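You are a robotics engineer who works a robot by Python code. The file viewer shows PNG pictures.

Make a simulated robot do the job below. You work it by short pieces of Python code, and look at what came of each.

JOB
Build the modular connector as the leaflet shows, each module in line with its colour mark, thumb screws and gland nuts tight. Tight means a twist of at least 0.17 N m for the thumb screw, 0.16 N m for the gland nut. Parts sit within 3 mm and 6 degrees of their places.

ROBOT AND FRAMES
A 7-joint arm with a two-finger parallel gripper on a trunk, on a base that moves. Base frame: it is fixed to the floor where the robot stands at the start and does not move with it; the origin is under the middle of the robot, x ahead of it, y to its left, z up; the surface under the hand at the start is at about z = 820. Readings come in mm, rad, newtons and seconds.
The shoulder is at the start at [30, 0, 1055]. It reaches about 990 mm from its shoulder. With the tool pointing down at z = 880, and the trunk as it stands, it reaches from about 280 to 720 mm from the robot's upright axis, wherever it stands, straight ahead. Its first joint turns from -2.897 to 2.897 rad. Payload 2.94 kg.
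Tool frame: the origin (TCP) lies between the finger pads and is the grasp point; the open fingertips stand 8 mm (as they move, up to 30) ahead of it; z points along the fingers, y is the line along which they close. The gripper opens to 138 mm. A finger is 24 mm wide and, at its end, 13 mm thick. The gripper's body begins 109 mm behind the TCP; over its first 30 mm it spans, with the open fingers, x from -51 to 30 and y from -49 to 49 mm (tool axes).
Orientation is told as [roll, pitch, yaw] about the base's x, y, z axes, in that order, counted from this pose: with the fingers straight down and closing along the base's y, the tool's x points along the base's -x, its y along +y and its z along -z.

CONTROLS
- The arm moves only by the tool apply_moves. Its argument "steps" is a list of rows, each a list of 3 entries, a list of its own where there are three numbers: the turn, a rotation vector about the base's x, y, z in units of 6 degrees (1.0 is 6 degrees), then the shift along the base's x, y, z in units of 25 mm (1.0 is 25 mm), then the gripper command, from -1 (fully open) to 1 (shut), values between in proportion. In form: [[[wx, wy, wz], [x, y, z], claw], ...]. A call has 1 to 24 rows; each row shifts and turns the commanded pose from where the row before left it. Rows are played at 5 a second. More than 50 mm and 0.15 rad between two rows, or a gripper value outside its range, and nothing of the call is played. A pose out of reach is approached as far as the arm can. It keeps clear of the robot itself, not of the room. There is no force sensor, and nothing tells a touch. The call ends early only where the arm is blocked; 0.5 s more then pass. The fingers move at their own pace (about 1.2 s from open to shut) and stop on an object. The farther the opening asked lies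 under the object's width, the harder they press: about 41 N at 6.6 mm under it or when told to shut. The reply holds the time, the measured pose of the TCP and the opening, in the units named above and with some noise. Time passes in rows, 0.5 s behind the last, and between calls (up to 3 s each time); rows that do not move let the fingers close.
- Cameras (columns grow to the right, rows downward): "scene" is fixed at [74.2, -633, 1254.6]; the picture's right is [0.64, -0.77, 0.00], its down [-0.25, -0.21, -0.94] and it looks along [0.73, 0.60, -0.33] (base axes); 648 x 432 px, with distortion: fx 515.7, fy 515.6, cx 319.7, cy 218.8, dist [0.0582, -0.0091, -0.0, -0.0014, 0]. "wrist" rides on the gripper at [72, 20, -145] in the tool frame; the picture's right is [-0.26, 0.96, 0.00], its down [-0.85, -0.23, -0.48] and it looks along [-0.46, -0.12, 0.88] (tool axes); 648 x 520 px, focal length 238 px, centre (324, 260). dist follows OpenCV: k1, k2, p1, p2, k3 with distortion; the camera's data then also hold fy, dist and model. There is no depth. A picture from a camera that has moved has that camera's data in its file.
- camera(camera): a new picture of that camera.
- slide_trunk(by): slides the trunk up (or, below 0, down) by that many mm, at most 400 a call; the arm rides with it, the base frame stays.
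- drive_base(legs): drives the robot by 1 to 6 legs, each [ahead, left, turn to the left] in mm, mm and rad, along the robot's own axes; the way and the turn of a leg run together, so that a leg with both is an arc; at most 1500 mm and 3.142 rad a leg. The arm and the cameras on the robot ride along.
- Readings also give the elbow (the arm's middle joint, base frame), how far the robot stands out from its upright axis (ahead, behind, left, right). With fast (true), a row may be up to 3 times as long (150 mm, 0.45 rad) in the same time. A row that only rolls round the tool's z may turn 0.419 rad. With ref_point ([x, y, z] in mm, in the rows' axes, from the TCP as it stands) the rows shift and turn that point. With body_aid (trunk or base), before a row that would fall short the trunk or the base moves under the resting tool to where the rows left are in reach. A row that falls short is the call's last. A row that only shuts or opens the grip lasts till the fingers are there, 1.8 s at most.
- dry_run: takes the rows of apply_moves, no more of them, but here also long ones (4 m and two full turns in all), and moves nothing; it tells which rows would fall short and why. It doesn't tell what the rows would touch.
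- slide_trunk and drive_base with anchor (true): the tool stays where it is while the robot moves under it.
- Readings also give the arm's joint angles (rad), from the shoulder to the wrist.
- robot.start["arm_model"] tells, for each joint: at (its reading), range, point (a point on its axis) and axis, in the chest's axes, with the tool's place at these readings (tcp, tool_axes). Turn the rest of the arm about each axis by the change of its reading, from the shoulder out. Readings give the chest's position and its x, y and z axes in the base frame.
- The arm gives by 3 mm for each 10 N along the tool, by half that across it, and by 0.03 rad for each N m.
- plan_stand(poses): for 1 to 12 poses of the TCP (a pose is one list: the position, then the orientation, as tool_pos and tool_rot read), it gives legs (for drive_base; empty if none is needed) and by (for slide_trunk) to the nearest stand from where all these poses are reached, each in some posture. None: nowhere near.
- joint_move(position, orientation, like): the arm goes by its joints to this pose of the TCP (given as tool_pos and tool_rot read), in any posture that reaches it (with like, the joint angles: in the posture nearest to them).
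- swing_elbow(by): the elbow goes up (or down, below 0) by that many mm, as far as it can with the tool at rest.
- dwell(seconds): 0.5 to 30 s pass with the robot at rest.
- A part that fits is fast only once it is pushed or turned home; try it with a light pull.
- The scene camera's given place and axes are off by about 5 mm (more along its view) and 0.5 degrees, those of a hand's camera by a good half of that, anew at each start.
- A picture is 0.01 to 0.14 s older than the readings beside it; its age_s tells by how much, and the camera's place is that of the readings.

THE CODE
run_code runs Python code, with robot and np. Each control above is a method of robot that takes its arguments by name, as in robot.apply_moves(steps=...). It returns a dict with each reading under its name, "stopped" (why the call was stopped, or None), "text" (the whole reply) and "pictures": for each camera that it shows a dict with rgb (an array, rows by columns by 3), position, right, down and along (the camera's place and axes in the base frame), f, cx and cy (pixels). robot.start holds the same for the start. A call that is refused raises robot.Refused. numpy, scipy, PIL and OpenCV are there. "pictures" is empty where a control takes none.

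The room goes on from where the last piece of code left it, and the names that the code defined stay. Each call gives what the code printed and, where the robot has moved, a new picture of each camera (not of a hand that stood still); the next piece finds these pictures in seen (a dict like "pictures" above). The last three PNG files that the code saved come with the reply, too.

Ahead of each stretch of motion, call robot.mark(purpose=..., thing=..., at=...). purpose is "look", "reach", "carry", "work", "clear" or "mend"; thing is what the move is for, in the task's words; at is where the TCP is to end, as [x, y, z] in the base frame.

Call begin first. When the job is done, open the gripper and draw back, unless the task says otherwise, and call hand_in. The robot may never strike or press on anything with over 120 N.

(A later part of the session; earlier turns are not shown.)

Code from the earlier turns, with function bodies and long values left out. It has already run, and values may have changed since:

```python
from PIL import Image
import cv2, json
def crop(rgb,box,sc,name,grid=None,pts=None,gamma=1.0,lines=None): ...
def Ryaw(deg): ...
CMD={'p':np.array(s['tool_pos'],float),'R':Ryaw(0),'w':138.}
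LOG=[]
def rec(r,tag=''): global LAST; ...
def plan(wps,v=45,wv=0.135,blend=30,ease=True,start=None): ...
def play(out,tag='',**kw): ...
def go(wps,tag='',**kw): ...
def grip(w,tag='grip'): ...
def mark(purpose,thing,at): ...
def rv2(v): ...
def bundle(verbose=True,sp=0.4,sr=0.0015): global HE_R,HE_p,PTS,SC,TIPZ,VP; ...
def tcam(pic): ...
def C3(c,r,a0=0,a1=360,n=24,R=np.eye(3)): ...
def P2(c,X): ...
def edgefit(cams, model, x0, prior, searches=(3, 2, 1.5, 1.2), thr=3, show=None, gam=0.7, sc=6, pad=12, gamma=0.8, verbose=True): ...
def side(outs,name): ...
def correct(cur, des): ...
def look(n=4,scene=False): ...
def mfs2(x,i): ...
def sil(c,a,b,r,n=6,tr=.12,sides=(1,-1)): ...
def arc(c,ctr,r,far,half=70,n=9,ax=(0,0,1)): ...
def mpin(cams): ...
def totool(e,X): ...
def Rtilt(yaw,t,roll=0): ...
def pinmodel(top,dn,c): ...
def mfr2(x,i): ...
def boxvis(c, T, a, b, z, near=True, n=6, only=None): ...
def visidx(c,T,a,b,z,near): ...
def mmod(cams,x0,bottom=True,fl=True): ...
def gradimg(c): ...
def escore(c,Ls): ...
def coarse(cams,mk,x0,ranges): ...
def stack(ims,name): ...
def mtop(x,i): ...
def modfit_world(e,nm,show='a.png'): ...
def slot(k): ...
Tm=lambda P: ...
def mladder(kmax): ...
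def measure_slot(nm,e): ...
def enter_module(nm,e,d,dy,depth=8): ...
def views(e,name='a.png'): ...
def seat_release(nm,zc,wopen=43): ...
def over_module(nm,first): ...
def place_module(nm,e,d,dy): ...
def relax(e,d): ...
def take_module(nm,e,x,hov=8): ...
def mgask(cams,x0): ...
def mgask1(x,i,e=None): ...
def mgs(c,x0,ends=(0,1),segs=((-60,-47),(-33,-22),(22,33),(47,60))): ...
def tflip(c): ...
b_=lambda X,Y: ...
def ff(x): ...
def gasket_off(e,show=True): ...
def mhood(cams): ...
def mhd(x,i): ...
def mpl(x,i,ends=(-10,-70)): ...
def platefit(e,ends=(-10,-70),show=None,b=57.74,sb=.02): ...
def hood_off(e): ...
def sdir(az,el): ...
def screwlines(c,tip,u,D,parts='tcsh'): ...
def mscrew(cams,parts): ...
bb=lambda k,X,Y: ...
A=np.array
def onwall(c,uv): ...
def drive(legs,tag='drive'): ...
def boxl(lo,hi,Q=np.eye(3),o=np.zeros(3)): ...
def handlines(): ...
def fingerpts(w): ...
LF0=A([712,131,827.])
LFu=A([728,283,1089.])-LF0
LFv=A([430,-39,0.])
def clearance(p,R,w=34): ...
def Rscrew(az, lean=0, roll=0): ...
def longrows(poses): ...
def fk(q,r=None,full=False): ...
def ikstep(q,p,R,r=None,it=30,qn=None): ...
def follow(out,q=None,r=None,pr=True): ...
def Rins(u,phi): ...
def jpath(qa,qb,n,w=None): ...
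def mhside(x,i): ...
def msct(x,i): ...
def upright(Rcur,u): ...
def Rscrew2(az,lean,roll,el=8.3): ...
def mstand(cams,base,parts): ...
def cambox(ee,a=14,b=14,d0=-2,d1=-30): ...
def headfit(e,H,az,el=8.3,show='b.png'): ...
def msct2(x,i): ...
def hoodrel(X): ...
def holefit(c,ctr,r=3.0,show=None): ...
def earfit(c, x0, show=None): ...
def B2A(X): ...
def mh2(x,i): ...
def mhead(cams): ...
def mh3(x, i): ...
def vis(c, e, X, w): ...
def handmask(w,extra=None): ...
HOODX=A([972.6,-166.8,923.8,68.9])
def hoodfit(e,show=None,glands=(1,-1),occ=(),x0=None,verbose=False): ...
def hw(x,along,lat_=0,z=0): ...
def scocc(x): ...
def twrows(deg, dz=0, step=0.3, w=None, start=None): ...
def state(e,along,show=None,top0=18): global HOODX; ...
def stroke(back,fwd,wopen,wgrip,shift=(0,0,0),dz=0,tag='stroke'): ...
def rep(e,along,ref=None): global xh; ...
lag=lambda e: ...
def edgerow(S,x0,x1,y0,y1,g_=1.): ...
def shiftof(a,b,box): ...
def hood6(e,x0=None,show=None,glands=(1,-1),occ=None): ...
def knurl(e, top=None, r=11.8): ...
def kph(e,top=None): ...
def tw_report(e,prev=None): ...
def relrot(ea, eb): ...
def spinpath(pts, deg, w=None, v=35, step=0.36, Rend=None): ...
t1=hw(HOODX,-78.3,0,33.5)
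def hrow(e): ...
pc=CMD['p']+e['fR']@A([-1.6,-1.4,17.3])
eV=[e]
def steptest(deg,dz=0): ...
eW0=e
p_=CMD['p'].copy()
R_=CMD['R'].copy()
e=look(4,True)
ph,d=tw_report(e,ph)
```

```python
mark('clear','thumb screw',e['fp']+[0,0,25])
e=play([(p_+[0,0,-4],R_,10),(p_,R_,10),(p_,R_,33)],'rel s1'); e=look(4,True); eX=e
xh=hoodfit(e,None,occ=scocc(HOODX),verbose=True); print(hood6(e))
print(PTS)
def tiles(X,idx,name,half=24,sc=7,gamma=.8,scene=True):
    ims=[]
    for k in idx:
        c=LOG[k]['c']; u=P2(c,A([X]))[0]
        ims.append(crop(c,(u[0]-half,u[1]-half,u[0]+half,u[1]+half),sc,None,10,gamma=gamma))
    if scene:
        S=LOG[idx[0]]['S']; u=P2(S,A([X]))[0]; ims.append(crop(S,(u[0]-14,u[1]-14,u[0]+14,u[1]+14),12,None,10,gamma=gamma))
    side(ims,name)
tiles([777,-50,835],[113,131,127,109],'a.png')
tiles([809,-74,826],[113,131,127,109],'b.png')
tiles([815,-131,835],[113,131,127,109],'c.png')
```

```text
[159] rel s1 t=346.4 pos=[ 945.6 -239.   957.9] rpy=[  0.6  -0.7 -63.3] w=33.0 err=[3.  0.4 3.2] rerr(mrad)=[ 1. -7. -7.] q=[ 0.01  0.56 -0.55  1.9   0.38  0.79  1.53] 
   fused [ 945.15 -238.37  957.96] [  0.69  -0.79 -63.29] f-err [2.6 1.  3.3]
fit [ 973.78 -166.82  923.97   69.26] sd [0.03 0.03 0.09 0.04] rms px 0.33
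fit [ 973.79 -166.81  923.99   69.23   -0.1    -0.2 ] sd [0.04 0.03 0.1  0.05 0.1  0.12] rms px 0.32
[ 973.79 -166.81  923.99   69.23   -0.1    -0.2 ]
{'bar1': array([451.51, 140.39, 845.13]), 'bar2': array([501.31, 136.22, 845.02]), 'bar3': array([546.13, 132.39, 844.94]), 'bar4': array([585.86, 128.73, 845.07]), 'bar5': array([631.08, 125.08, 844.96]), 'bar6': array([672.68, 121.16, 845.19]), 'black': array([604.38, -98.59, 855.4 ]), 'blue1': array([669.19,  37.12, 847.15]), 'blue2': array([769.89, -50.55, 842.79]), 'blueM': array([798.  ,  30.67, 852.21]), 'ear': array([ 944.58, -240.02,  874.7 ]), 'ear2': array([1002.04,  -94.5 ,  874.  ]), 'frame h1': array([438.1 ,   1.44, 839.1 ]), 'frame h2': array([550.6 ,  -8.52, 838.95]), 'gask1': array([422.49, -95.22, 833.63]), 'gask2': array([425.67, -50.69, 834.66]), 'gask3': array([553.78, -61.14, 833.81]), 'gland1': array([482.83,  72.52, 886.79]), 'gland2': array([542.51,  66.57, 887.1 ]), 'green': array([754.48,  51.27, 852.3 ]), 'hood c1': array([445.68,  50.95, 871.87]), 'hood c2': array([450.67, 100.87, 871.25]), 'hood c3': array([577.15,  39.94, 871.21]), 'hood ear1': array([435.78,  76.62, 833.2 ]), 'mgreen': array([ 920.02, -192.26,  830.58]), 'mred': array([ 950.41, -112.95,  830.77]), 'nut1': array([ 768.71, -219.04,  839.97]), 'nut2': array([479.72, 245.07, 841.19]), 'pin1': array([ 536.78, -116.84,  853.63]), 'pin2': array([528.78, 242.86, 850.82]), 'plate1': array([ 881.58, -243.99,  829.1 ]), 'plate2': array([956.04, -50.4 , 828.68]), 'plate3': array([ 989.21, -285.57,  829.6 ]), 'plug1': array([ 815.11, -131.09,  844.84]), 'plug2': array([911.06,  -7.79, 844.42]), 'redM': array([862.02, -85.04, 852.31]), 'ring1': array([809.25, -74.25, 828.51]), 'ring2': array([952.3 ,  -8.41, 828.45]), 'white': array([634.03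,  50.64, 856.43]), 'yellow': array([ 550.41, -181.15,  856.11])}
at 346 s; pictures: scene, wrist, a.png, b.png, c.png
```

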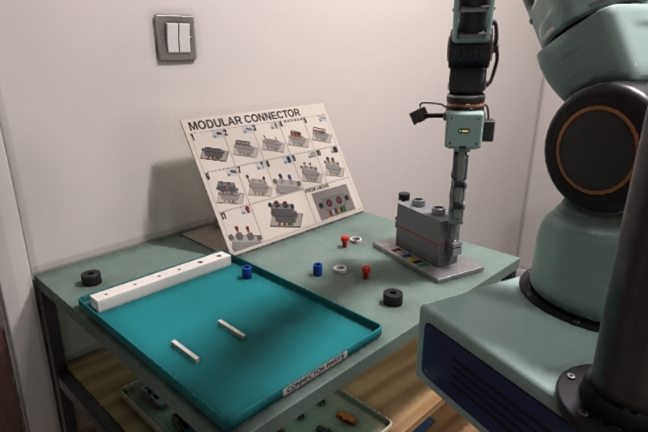

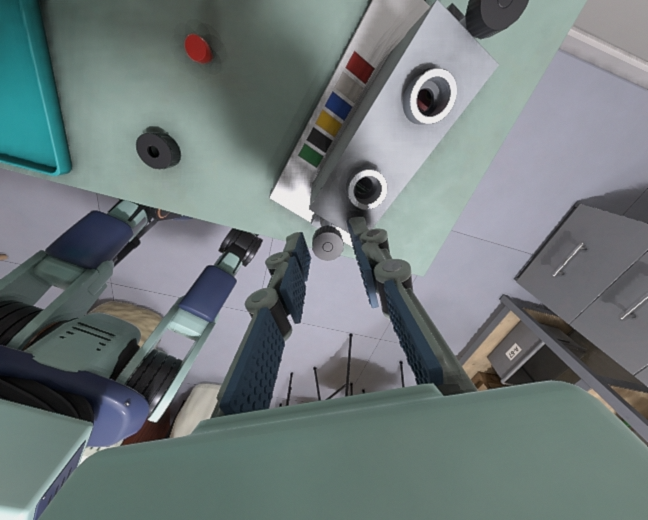

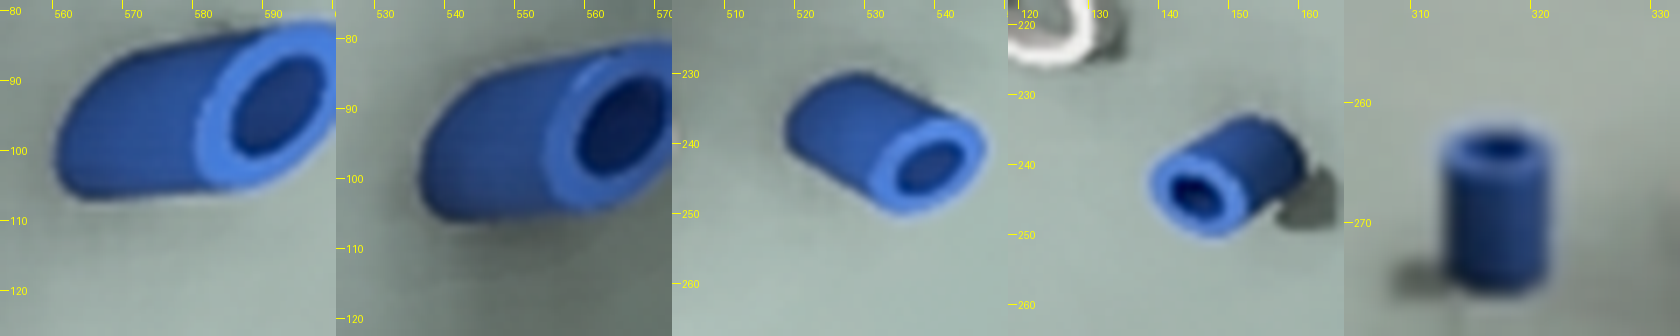

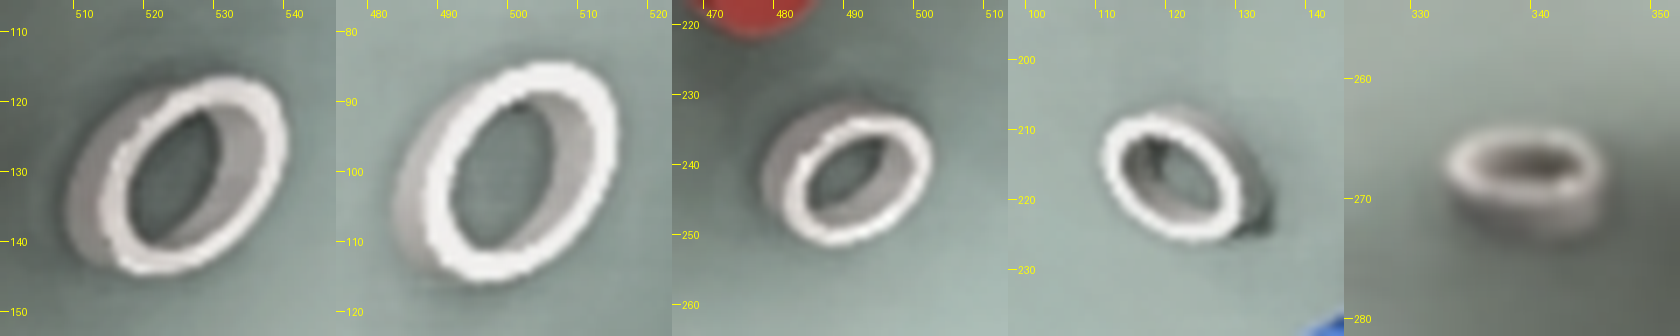

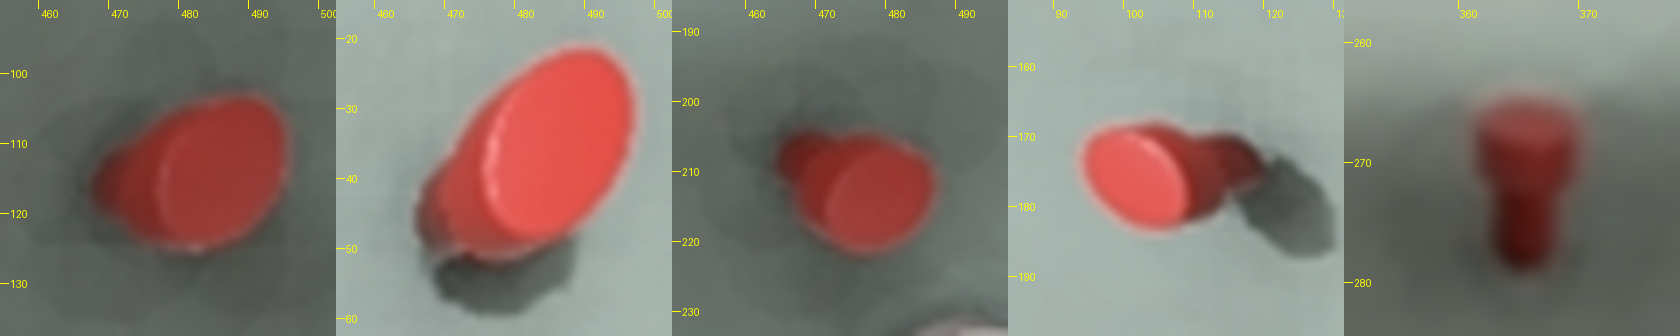

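```python
HOODX=A([973.6,-166.9,923.9,69.22])
def visible(e,X,r=14):
    U=P2(e['c'],np.vstack([C3(X,r,n=8),C3(A(X)-[0,0,20],r,n=8),[X]]))
    if ((A(X)-e['c']['position'])@e['c']['along'])<50: return False
    if U[:,0].min()<5 or U[:,0].max()>642 or U[:,1].min()<5 or U[:,1].max()>500: return False
    m=handmask(e['w']); return not m[U[:,1].astype(int),U[:,0].astype(int)].any()
def mtube(cams,inner=True):
    def m(x,i):
        c=cams[i]; t=A(x[:3]); b=t-[0,0,x[5]]
        L=[C3(t,x[3],n=20),arc(c,b,x[3],False,70,9)]
        if inner: L+=[C3(t,x[4],n=16)]
        if x[5]>10: L+=sil(c,t,b,x[3],5)
        return L
    return m
def pickviews(X,idx,n=5,r=14):
    ok=[k for k in idx if 'c' in LOG[k] and visible(LOG[k],X,r)]
    ok.sort(key=lambda k:np.linalg.norm(LOG[k]['c']['position']-X)); out=[]
    for k in ok:
        if all(np.linalg.norm(LOG[k]['c']['position']-LOG[j]['c']['position'])>35 for j in out): out.append(k)
    return out[:n]
IDX=list(range(84,160))
PF={}
for nm,X,D,pr in[('blue2',[769.9,-50.5,843],[8.3,5,21],'a.png'),('blue1',[669.2,37.1,847],[8.3,5,21],None),('ring1',[809.2,-74.2,828.5],[11.5,8.8,7],'b.png'),('ring2',[952.3,-8.4,828.5],[11.5,8.8,7],None),('nut1',[768.7,-219,840],[16,5,18],'c.png'),('nut2',[479.7,245,841],[16,5,18],None)]:
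    vs=pickviews(A(X),IDX,r=D[0]+3); cams=[LOG[k]['c'] for k in vs]; print(nm,vs)
    PF[nm]=edgefit(cams,mtube(cams),X+D,[3,3,3,1,1,2],show=pr,sc=4,pad=6)
```

```text
blue2 [131, 143, 118, 140, 116]
fit [769.84 -50.02 842.37   8.95   5.22  20.88] sd [0.07 0.05 0.1  0.04 0.06 0.15] rms px 0.44
blue1 [84, 109, 140, 144, 126]
fit [669.59  37.85 846.93   5.57   4.9   25.05] sd [0.09 0.09 0.09 0.08 0.08 0.17] rms px 0.52
ring1 [131, 143, 118, 140, 116]
fit [809.43 -73.39 828.25  12.46   9.17   0.4 ] sd [0.08 0.07 0.14 0.05 0.06 0.21] rms px 0.46
ring2 [143, 142, 138, 141, 114]
fit [952.31  -7.73 826.6   12.6    8.96   0.01] sd [0.04 0.06 0.15 0.04 0.05 0.22] rms px 0.45
nut1 [155, 127, 140, 109, 110]
fit [ 768.67 -218.97  839.52   16.31    5.31   19.02] sd [0.05 0.04 0.08 0.03 0.06 0.16] rms px 0.45
nut2 [148, 112]
fit [480.99 244.36 841.47  15.87   5.04  18.91] sd [0.56 0.39 0.26 0.1  0.15 0.16] rms px 0.26
at 346 s; pictures: a.png, b.png, c.png
```

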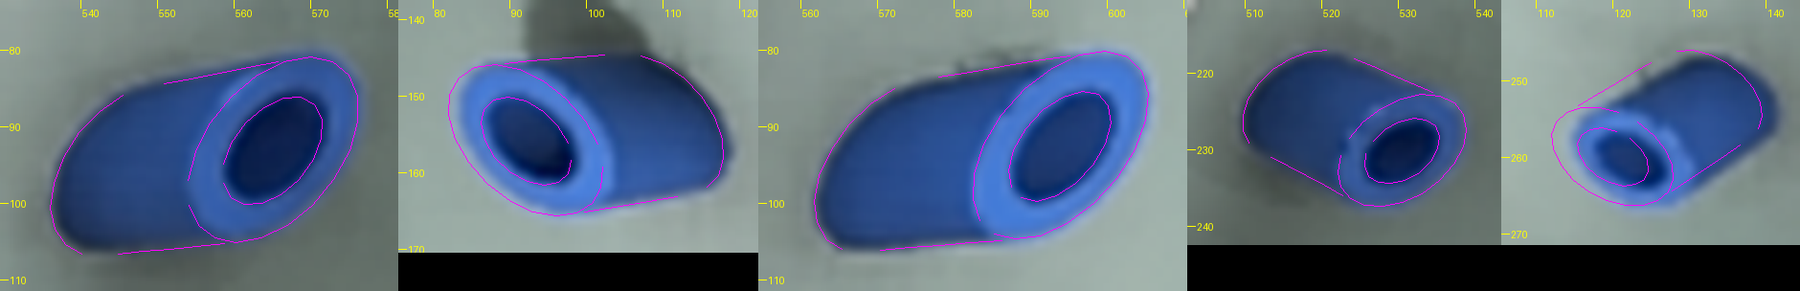

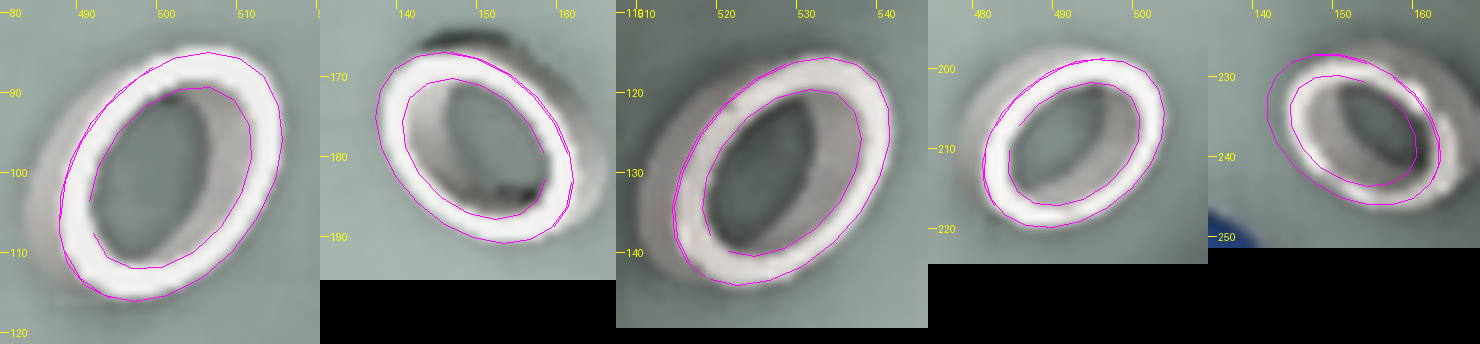

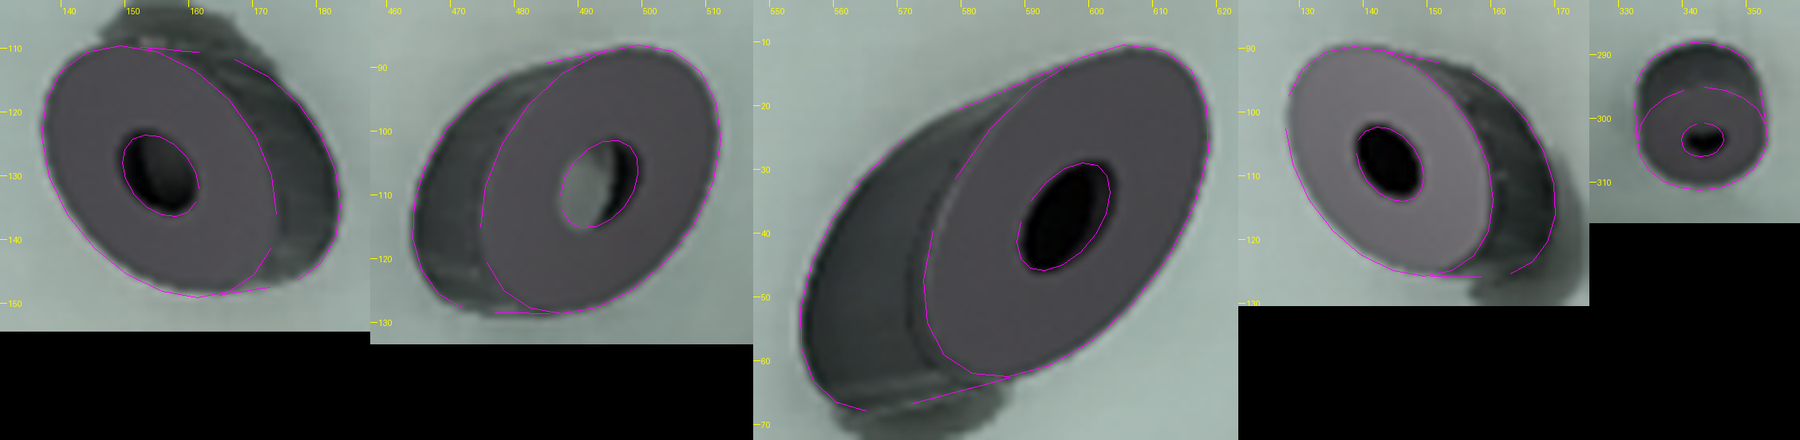

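```python
ee=LOG[111]; xh=hoodfit(ee,None,occ=scocc(A([972.6,-166.8,923.8,68.9])),x0=A([972,-166.8,924,68.95]))
c=ee['c']; g=hw(xh,30.15,0,14.23); g1=hw(xh,-30.15,0,14.23)
ims=[]
for G in(g,g1):
    u=P2(c,A([G]))[0]
    ims.append(crop(c,(u[0]-26,u[1]-26,u[0]+30,u[1]+26),14,None,10,gamma=.7,lines=[P2(c,arc(c,G-[0,0,d],9.06,True,60,12)) for d in(10,14)]+[P2(c,arc(c,G-[0,0,14],6,True,60,12))]))
side(ims,'a.png')
# leaflet, straightened, from the closest pictures
def flat(c,k=3):
    Hh_,Ww=int(np.linalg.norm(LFv if abs(LFv[2])>abs(LFu[2]) else LFu)*k),None
    return Hh_
print(LF0,LFu,LFv)
def leaf(c,k=3.5,box=(0,1,0,1)):
    U,V=(LFu,LFv) if abs(LFv[2])>abs(LFu[2]) else (LFv,LFu)
    a=np.linspace(box[0],box[1],int(np.linalg.norm(U)*k*(box[1]-box[0]))); b=np.linspace(box[3],box[2],int(np.linalg.norm(V)*k*(box[3]-box[2])))
    X=LF0+a[None,:,None]*U+b[:,None,None]*V; uv=P2(c,X.reshape(-1,3)).reshape(len(b),len(a),2).astype(np.float32)
    return Image.fromarray(cv2.remap(c['rgb'].astype(np.uint8),uv[...,0],uv[...,1],cv2.INTER_CUBIC))
leaf(LOG[106]['c']).save('b.png'); leaf(LOG[148]['c']).save('c.png')
```

```text
[712. 131. 827.] [ 16. 152. 262.] [430. -39.   0.]
at 346 s; pictures: a.png, b.png, c.png
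```

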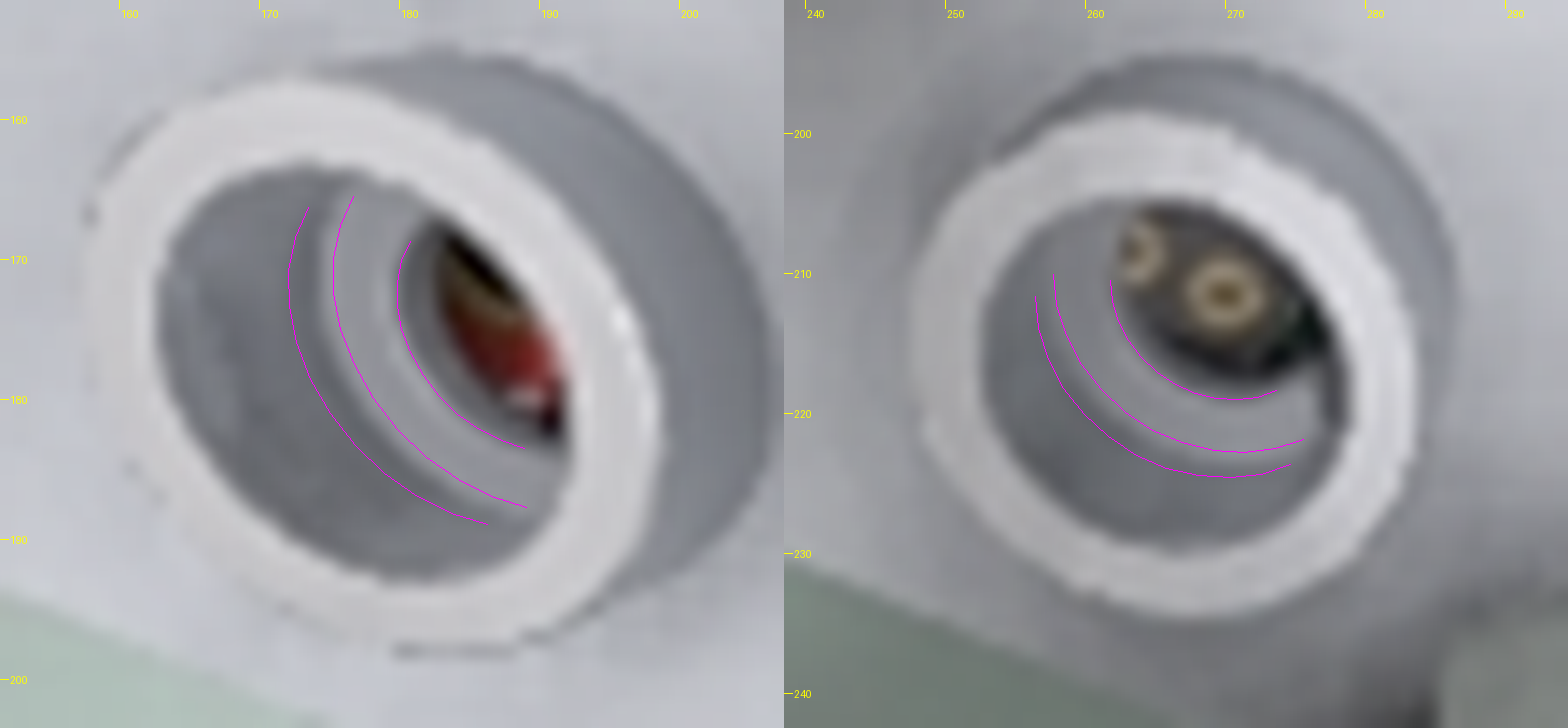

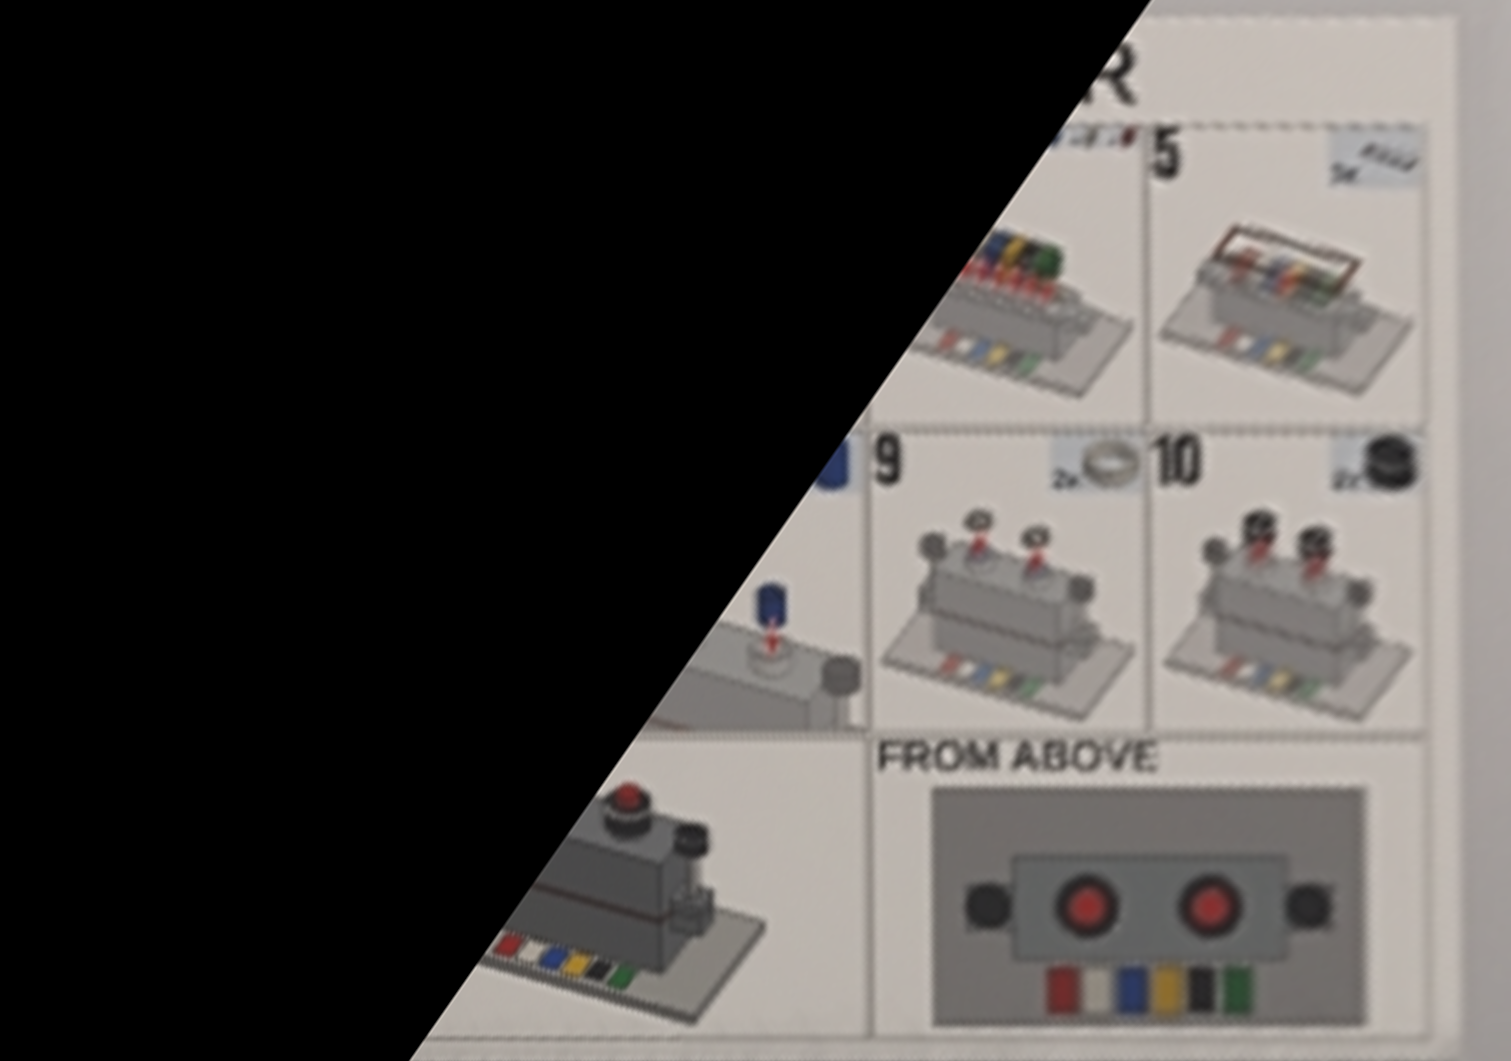

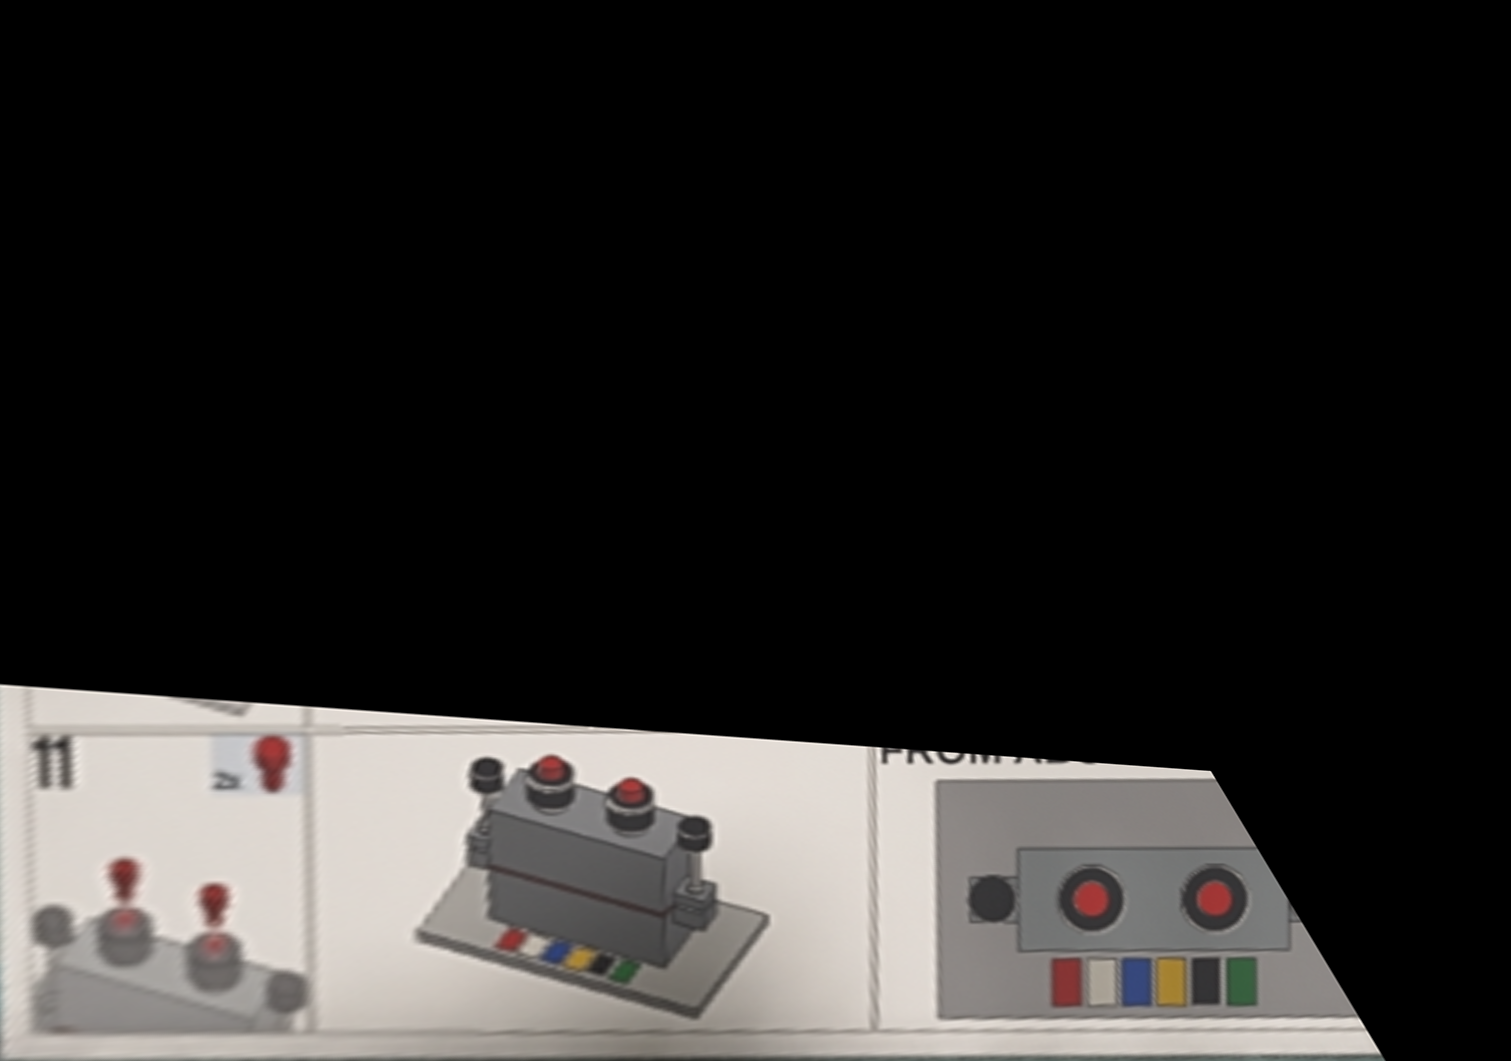

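```python
ERR=A([2.,0,2.3])     # usual reading minus command
RERR=np.eye(3)
def Rcmd(yaw):
    return rv2([-.003,-.003,.004])@Ryaw(yaw)
def fitpart(e,X,D,show='b.png',zsd=.5,inner=True,dsd=(.15,.15,.3),scene=False):
    c=e['c']; m=handmask(e['w']); x0=np.r_[X,D]
    full=mtube([c],inner); L0=full(x0,0); keep=[]
    for l in L0:
        U=P2(c,l).round().astype(int); idx=np.where(m[np.clip(U[:,1],0,519),np.clip(U[:,0],0,647)]==0)[0]
        keep.append([s for s in np.split(idx,np.where(np.diff(idx)>1)[0]+1) if len(s)>=3])
    mod=lambda x,i:[l[s] for l,ks in zip(full(x,0),keep) for s in ks]
    return edgefit([c],mod,x0,[3,3,zsd]+list(dsd),show=show,sc=8,pad=8)
SEAL=[8.8,5.2,20.9]
X=A([769.9,-50.2,842.6]); ZT=20.8
mark('reach','blue seal',X+[0,0,ZT])
p_=CMD['p'].copy(); pa=X+[0,0,ZT+22]-ERR
wps=[(p_+[0,0,26],None,None,25),(p_+[-60,55,24],Ryaw(-25),32),(pa+[15,-15,35],Rcmd(40),30),(pa,Rcmd(45),None,20)]
o=plan(wps); print(len(o))
for p,R,w in o[:10]: print(hoodrel(p).round(0))
e=play(o,'above blue2'); e=look(4,True)
xb=fitpart(e,X,SEAL); print(totool(e,xb[:3]))
```

```text
19
[-79.   2.  38.]
[-77.   6.  52.]
[-73.  18.  56.]
[-67.  32.  56.]
[-61.  47.  55.]
[-56.  62.  55.]
[-50.  77.  53.]
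[-42.  92.  48.]
[-34. 107.  41.]
[-25. 122.  35.]
[160] above blue2 t=350.6 pos=[769.  -50.3 886.6] rpy=[-0.1 -0.4 44.9] w=31.5 err=[ 1.1 -0.1  3.5] rerr(mrad)=[ 7. -3. -6.] q=[-0.09  0.76 -0.05  1.67  0.05  0.71  0.42] 
   fused [769.33 -50.03 885.7 ] [-0.1  -0.39 44.85] f-err [1.4 0.2 2.6]
fit [769.53 -50.19 842.58   8.73   5.28  20.89] sd [0.18 0.12 0.49 0.06 0.07 0.26] rms px 0.27
[ 0.27 -0.19 43.12]
at 351 s; pictures: scene, wrist, b.png
```

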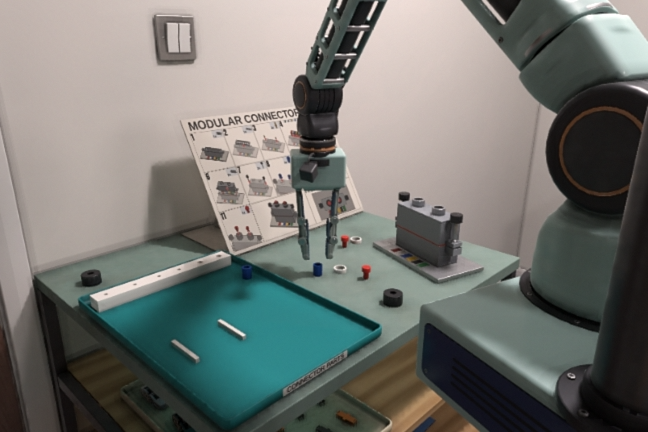

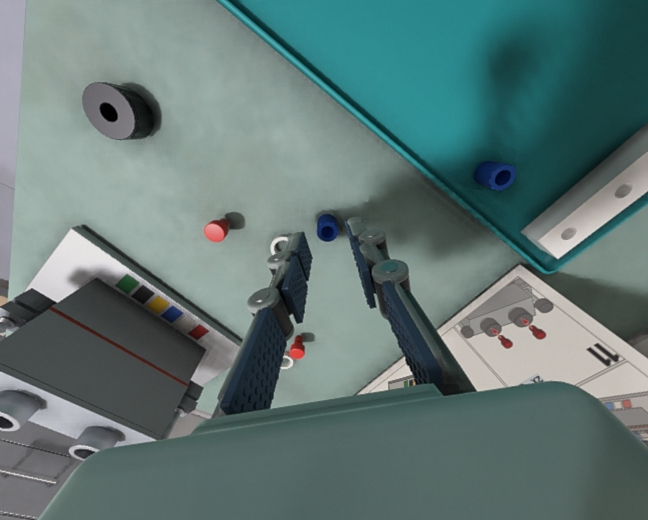

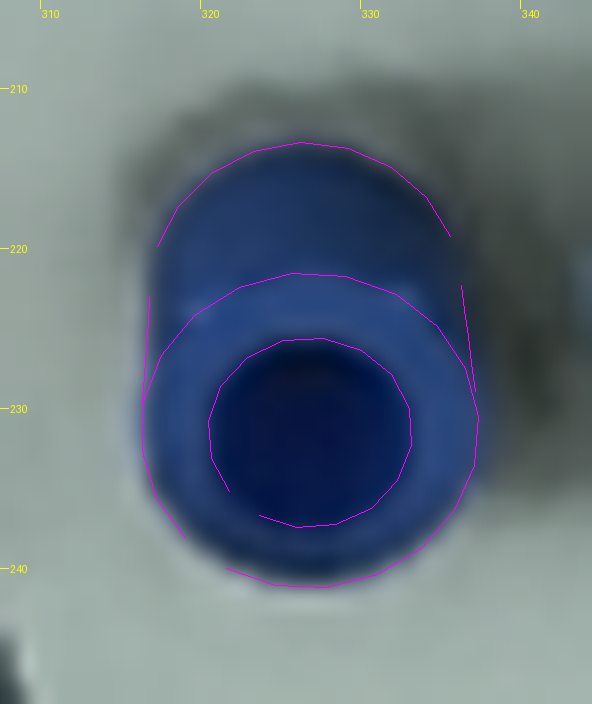

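```python
SEAL=[8.75,5.25,20.9]
def descend(e,X,zt,yaw,w=None,v=12,tag='at'):
    Rd=Ryaw(yaw); pd=A(X)-Rd@A([0,0,zt]); pc,Rc=correct((e['fp'],e['fR']),(pd,Rd))
    d=CMD['p'][2]-pc[2]
    return go([(pc+[0,0,min(10,d*.5)],Rc,w,v),(pc,None,None,v*.8)],tag)
e=descend(e,xb[:3],20.4,45,27); e=look(4,True)
xb=fitpart(e,xb[:3],SEAL); print(totool(e,xb[:3])); eG0=e
t=totool(e,xb[:3]); assert abs(t[1])<2 and 18.5<t[2]<22
e=grip(12,'grip blue2'); e=look(4,True)
xb=fitpart(e,e['fp']+e['fR']@A([t[0],0,t[2]]),SEAL,show='c.png'); ST=totool(e,xb[:3]); UP=eG0['fR'].T@A([0,0,1.]); print(ST,UP)
side([crop(e['c'],(295,200,365,270),10,None,10,gamma=.7),crop(e['S'],(295,240,340,285),16,None,10,gamma=.8)],'a.png')
```

```text
[161] at t=351.9 pos=[770.1 -51.2 863.6] rpy=[ 0.6  0.2 44.8] w=27.3 err=[ 2.  -0.8  3.2] rerr(mrad)=[ 11.   6. -10.] q=[-0.07  0.81 -0.04  1.67  0.06  0.67  0.4 ] 
   fused [770.73 -51.09 862.87] [ 0.54  0.12 44.79] f-err [ 2.6 -0.7  2.5]
fit [770.44 -50.27 842.65   8.81   5.28  20.92] sd [0.2  0.14 0.49 0.06 0.06 0.26] rms px 0.29
[-0.41  0.6  20.23]
[162] grip blue2 t=352.6 pos=[770.2 -51.3 863.7] rpy=[ 0.6  0.1 45. ] w=18.0 err=[ 2.1 -0.9  3.3] rerr(mrad)=[12.  6. -7.] q=[-0.07  0.81 -0.04  1.67  0.06  0.67  0.4 ] 
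   fused [770.84 -51.14 862.97] [ 0.53  0.09 44.88] f-err [ 2.7 -0.8  2.6]
fit [771.01 -51.13 842.8    8.77   5.49  20.89] sd [0.23 0.17 0.49 0.09 0.12 0.27] rms px 0.36
[-0.16 -0.31 20.17] [ 0.    0.01 -1.  ]
at 353 s; pictures: scene, wrist, b.png, c.png, a.png
```

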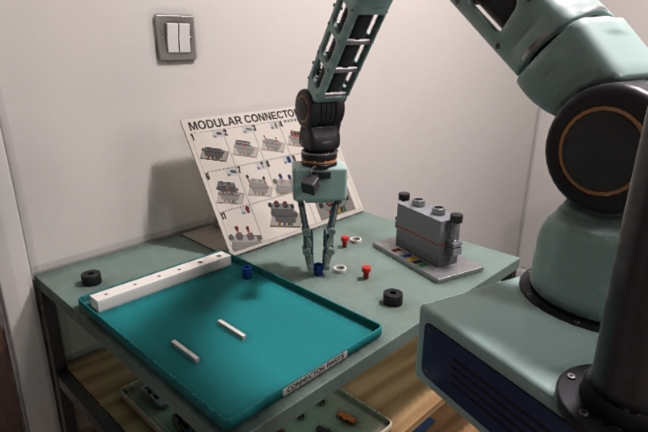

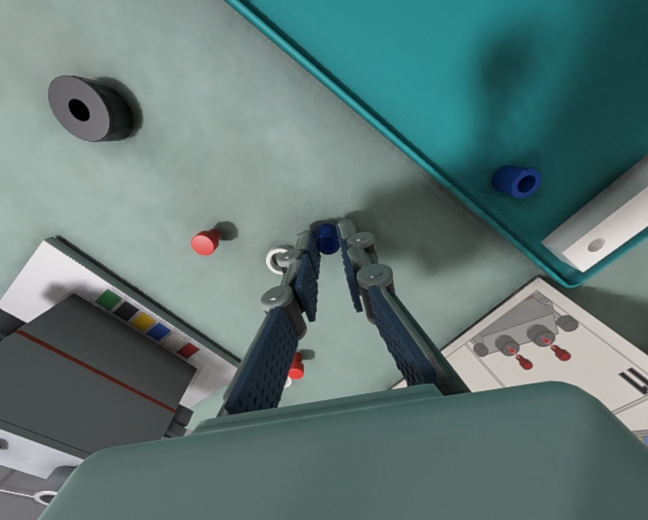

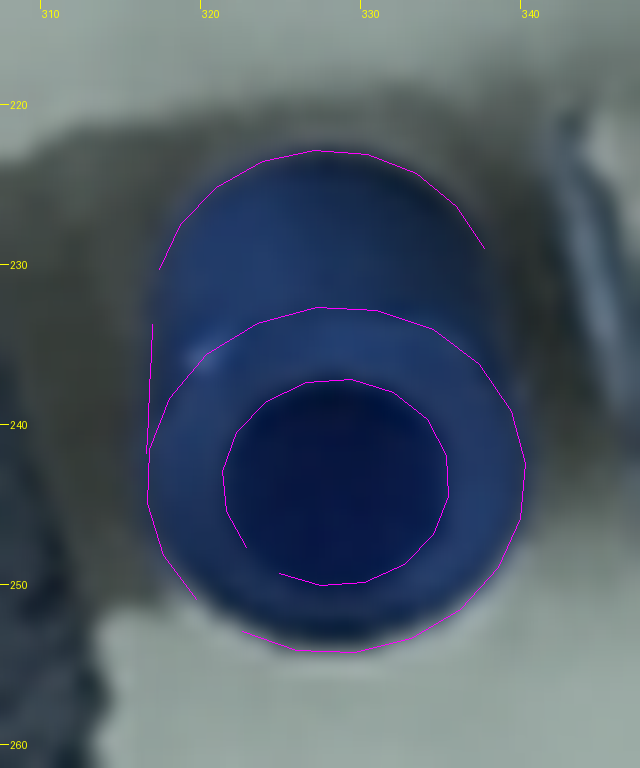

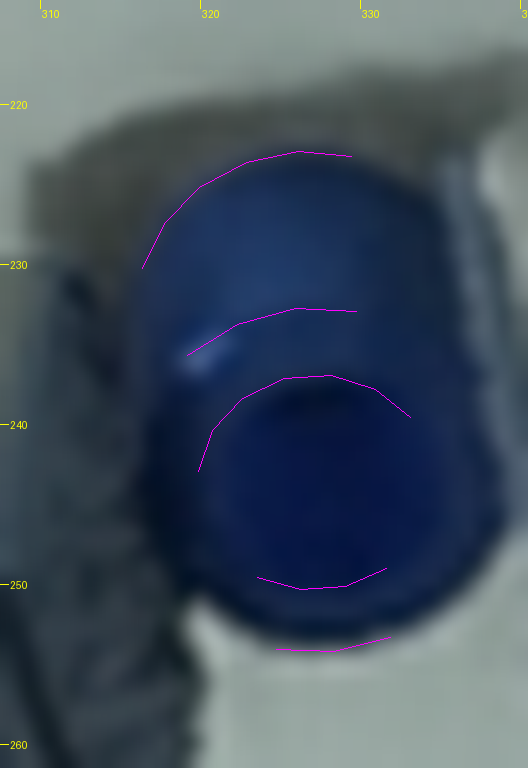

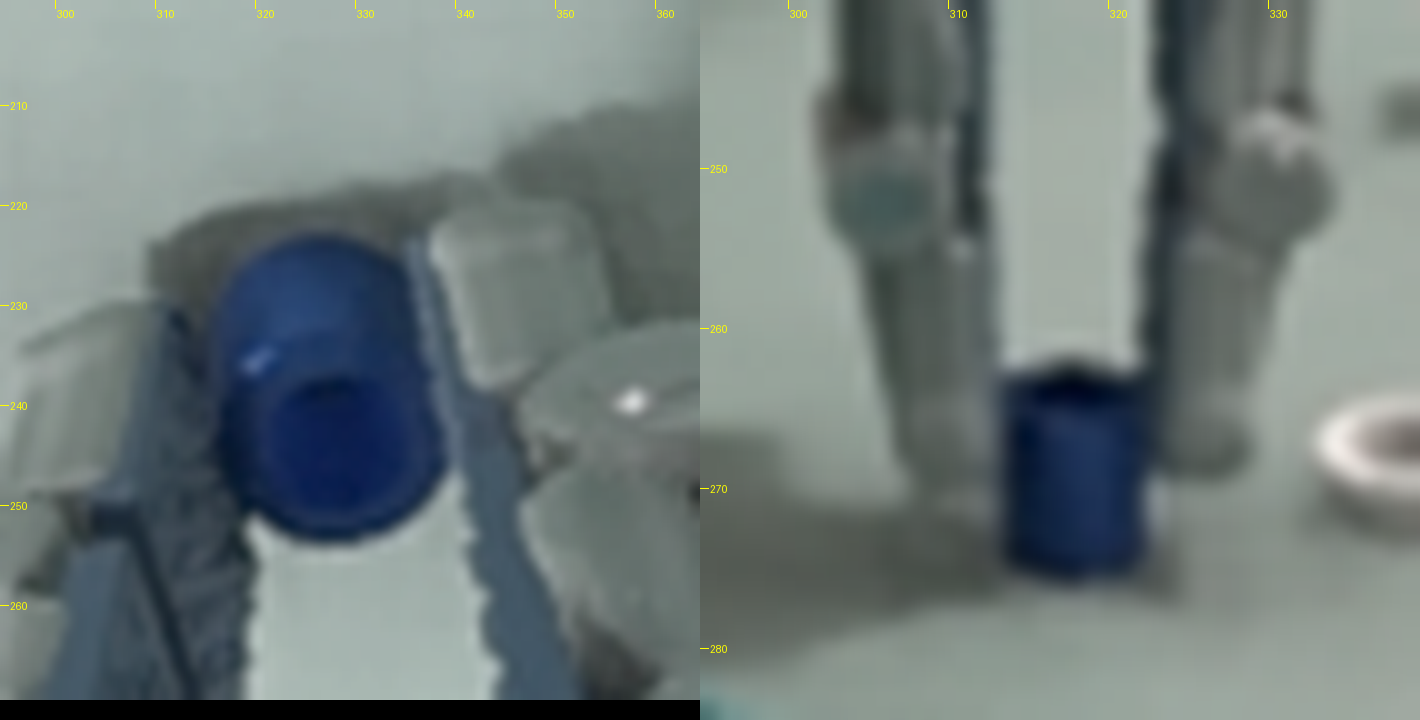

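```python
ST=A([-.3,-.1,20.2]); SB=ST+[0,0,20.9]
def carry_over(G,zb,gap=6,yaw=69,lift=25,tag='over'):
    # G: top of the seat; zb: the held part's underside in the tool
    p_=CMD['p'].copy(); pd=A(G)+[0,0,zb+gap]-ERR
    d=pd[:2]-p_[:2]; L=np.linalg.norm(d); u=np.r_[d/L,0]
    top=max(pd[2]+12,p_[2]+lift+10)
    wps=[(p_+[0,0,lift]+u*3,None,None,25),(np.r_[(pd-u*min(75,L*.5))[:2],top],Rcmd(yaw),None),(pd+[0,0,6]-u*4,None,None,30),(pd,None,None,10)]
    return plan(wps)
G2=hw(HOODX,30.15,0,14.25); G1=hw(HOODX,-30.15,0,14.25)
o=carry_over(G2,SB[2]); print(len(o),A([hoodrel(p+R@SB) for p,R,w in o]).round(0))
mark('carry','blue seal',G2+[0,0,SB[2]-14])
e=play(o,'seal over G2'); e=look(4,True)
def seat_in_tool(e,sg,h=14.25,occ=None,glands=None,show='b.png'):
    oc=scocc(HOODX)+(occ or [])
    xh=hoodfit(e,show,glands=(1,-1) if glands is None else glands,occ=oc,verbose=True)
    G=hw(xh,sg*30.15,0,h); print('   seat in tool',totool(e,G).round(2)); return xh,G
held=lambda e,T,r,h:(e['fp']+e['fR']@T-[0,0,h],r,h)
xh,G=seat_in_tool(e,1,occ=[held(e,ST,10,21)])
side([crop(e['c'],(295,190,365,270),10,None,10,gamma=.7),crop(e['S'],(395,165,440,215),16,None,10,gamma=.8)],'a.png')
```

```text
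10 [[ 34. 232. -97.]
 [ 33. 219. -75.]
 [ 33. 188. -50.]
 [ 32. 151. -24.]
 [ 32. 115.   2.]
 [ 31.  80.  23.]
 [ 30.  49.  27.]
 [ 30.  20.  24.]
 [ 30.   4.  20.]
 [ 29.   1.  17.]]
[163] seal over G2 t=355.0 pos=[ 983.8 -138.4  986.7] rpy=[ 0.2 -0.3 69.1] w=18.0 err=[1.5 0.3 3.8] rerr(mrad)=[ 9.  5. -2.] q=[ 0.39  0.68  0.03  1.47 -0.01  0.99 -0.38] 
   fused [ 983.84 -138.39  986.33] [ 0.28 -0.21 69.1 ] f-err [1.5 0.3 3.4]
fit [ 973.07 -166.46  924.63   69.31] sd [0.04 0.03 0.16 0.07] rms px 0.22
   seat in tool [ 0.08 -0.07 47.44]
at 355 s; pictures: scene, wrist, b.png, a.png
```

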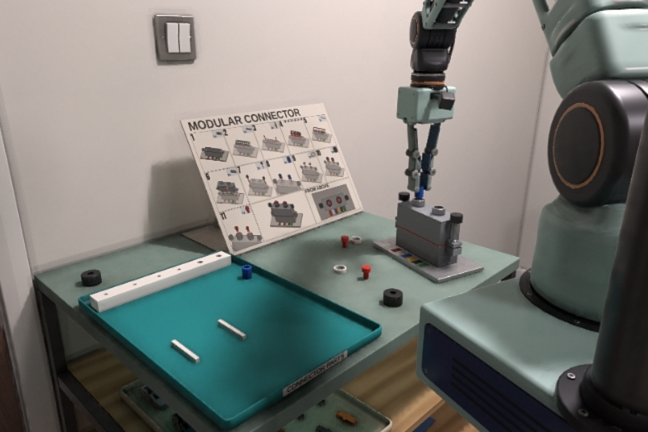

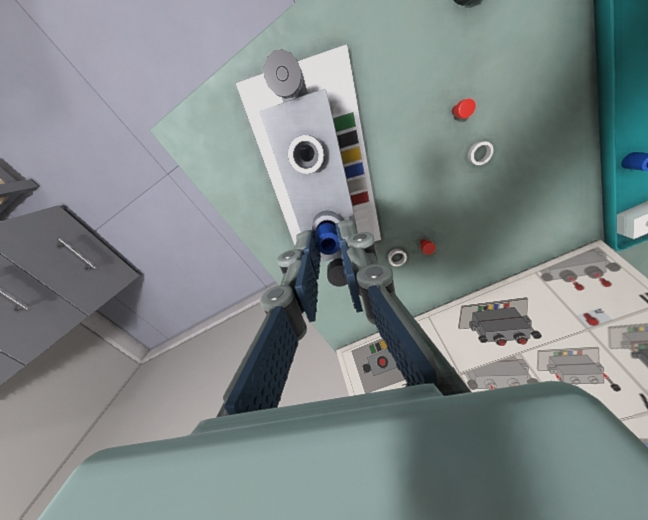

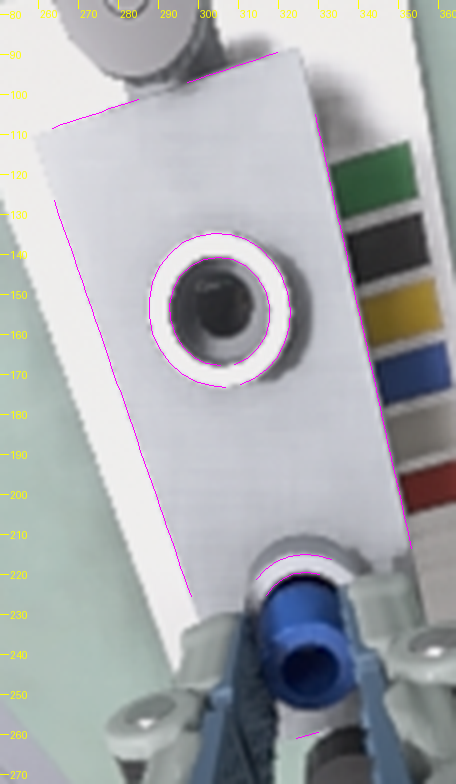

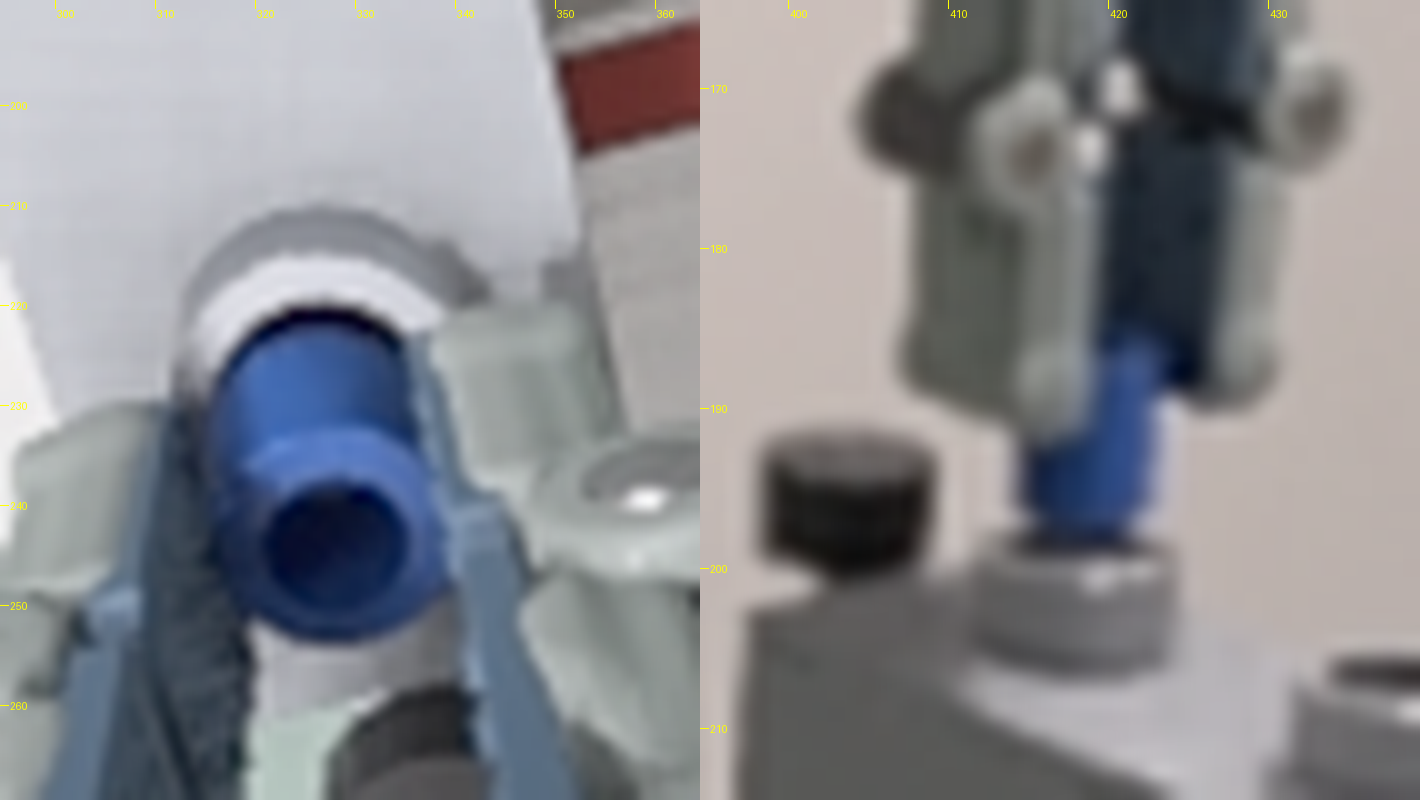

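```python
def inhand(e,T,D,show='c.png',inner=True,zsd=.3,tsd=.02,half=62):
    ct=tcam(e['W']); zz=(0,0,1)
    def m(x,i):
        t=A(x[:3]); u=A([x[3],0,1.]);u/=np.linalg.norm(u); b=t+u*D[2]
        L=[arc(ct,t,D[0],True,45,9,ax=u),arc(ct,t,D[0],False,half,11,ax=u),arc(ct,b,D[0],False,half,11,ax=u)]
        if inner: L+=[arc(ct,t,D[1],True,85,11,ax=u),arc(ct,t,D[1],False,85,11,ax=u)]
        return L
    x=edgefit([ct],m,np.r_[T,0],[1.5,.5,zsd,tsd],show=show,sc=8,searches=(2,1.5,1.2),pad=8)
    u=A([x[3],0,1.]);u/=np.linalg.norm(u); print('   top',x[:3].round(2),'bottom',(x[:3]+u*D[2]).round(2),'tilt',np.degrees(x[3]).round(2))
    return x[:3],x[:3]+u*D[2]
ST,SB=inhand(e,ST,SEAL)
S=e['S']; Bw=e['fp']+e['fR']@SB; Tw=e['fp']+e['fR']@ST
crop(S,(405,178,432,210),28,'a.png',10,gamma=.8,lines=[P2(S,l) for l in sil(S,Tw,Bw,8.8)+[arc(S,Bw,8.8,False,80),C3(G,12.8),C3(G,9.06)]])
```

```text
fit [-0.18  0.37 19.82  0.03] sd [0.26 0.09 0.52 0.01] rms px 0.4
   top [-0.18  0.37 19.82] bottom [ 0.38  0.37 40.72] tilt 1.53
at 355 s; pictures: c.png, a.png
```

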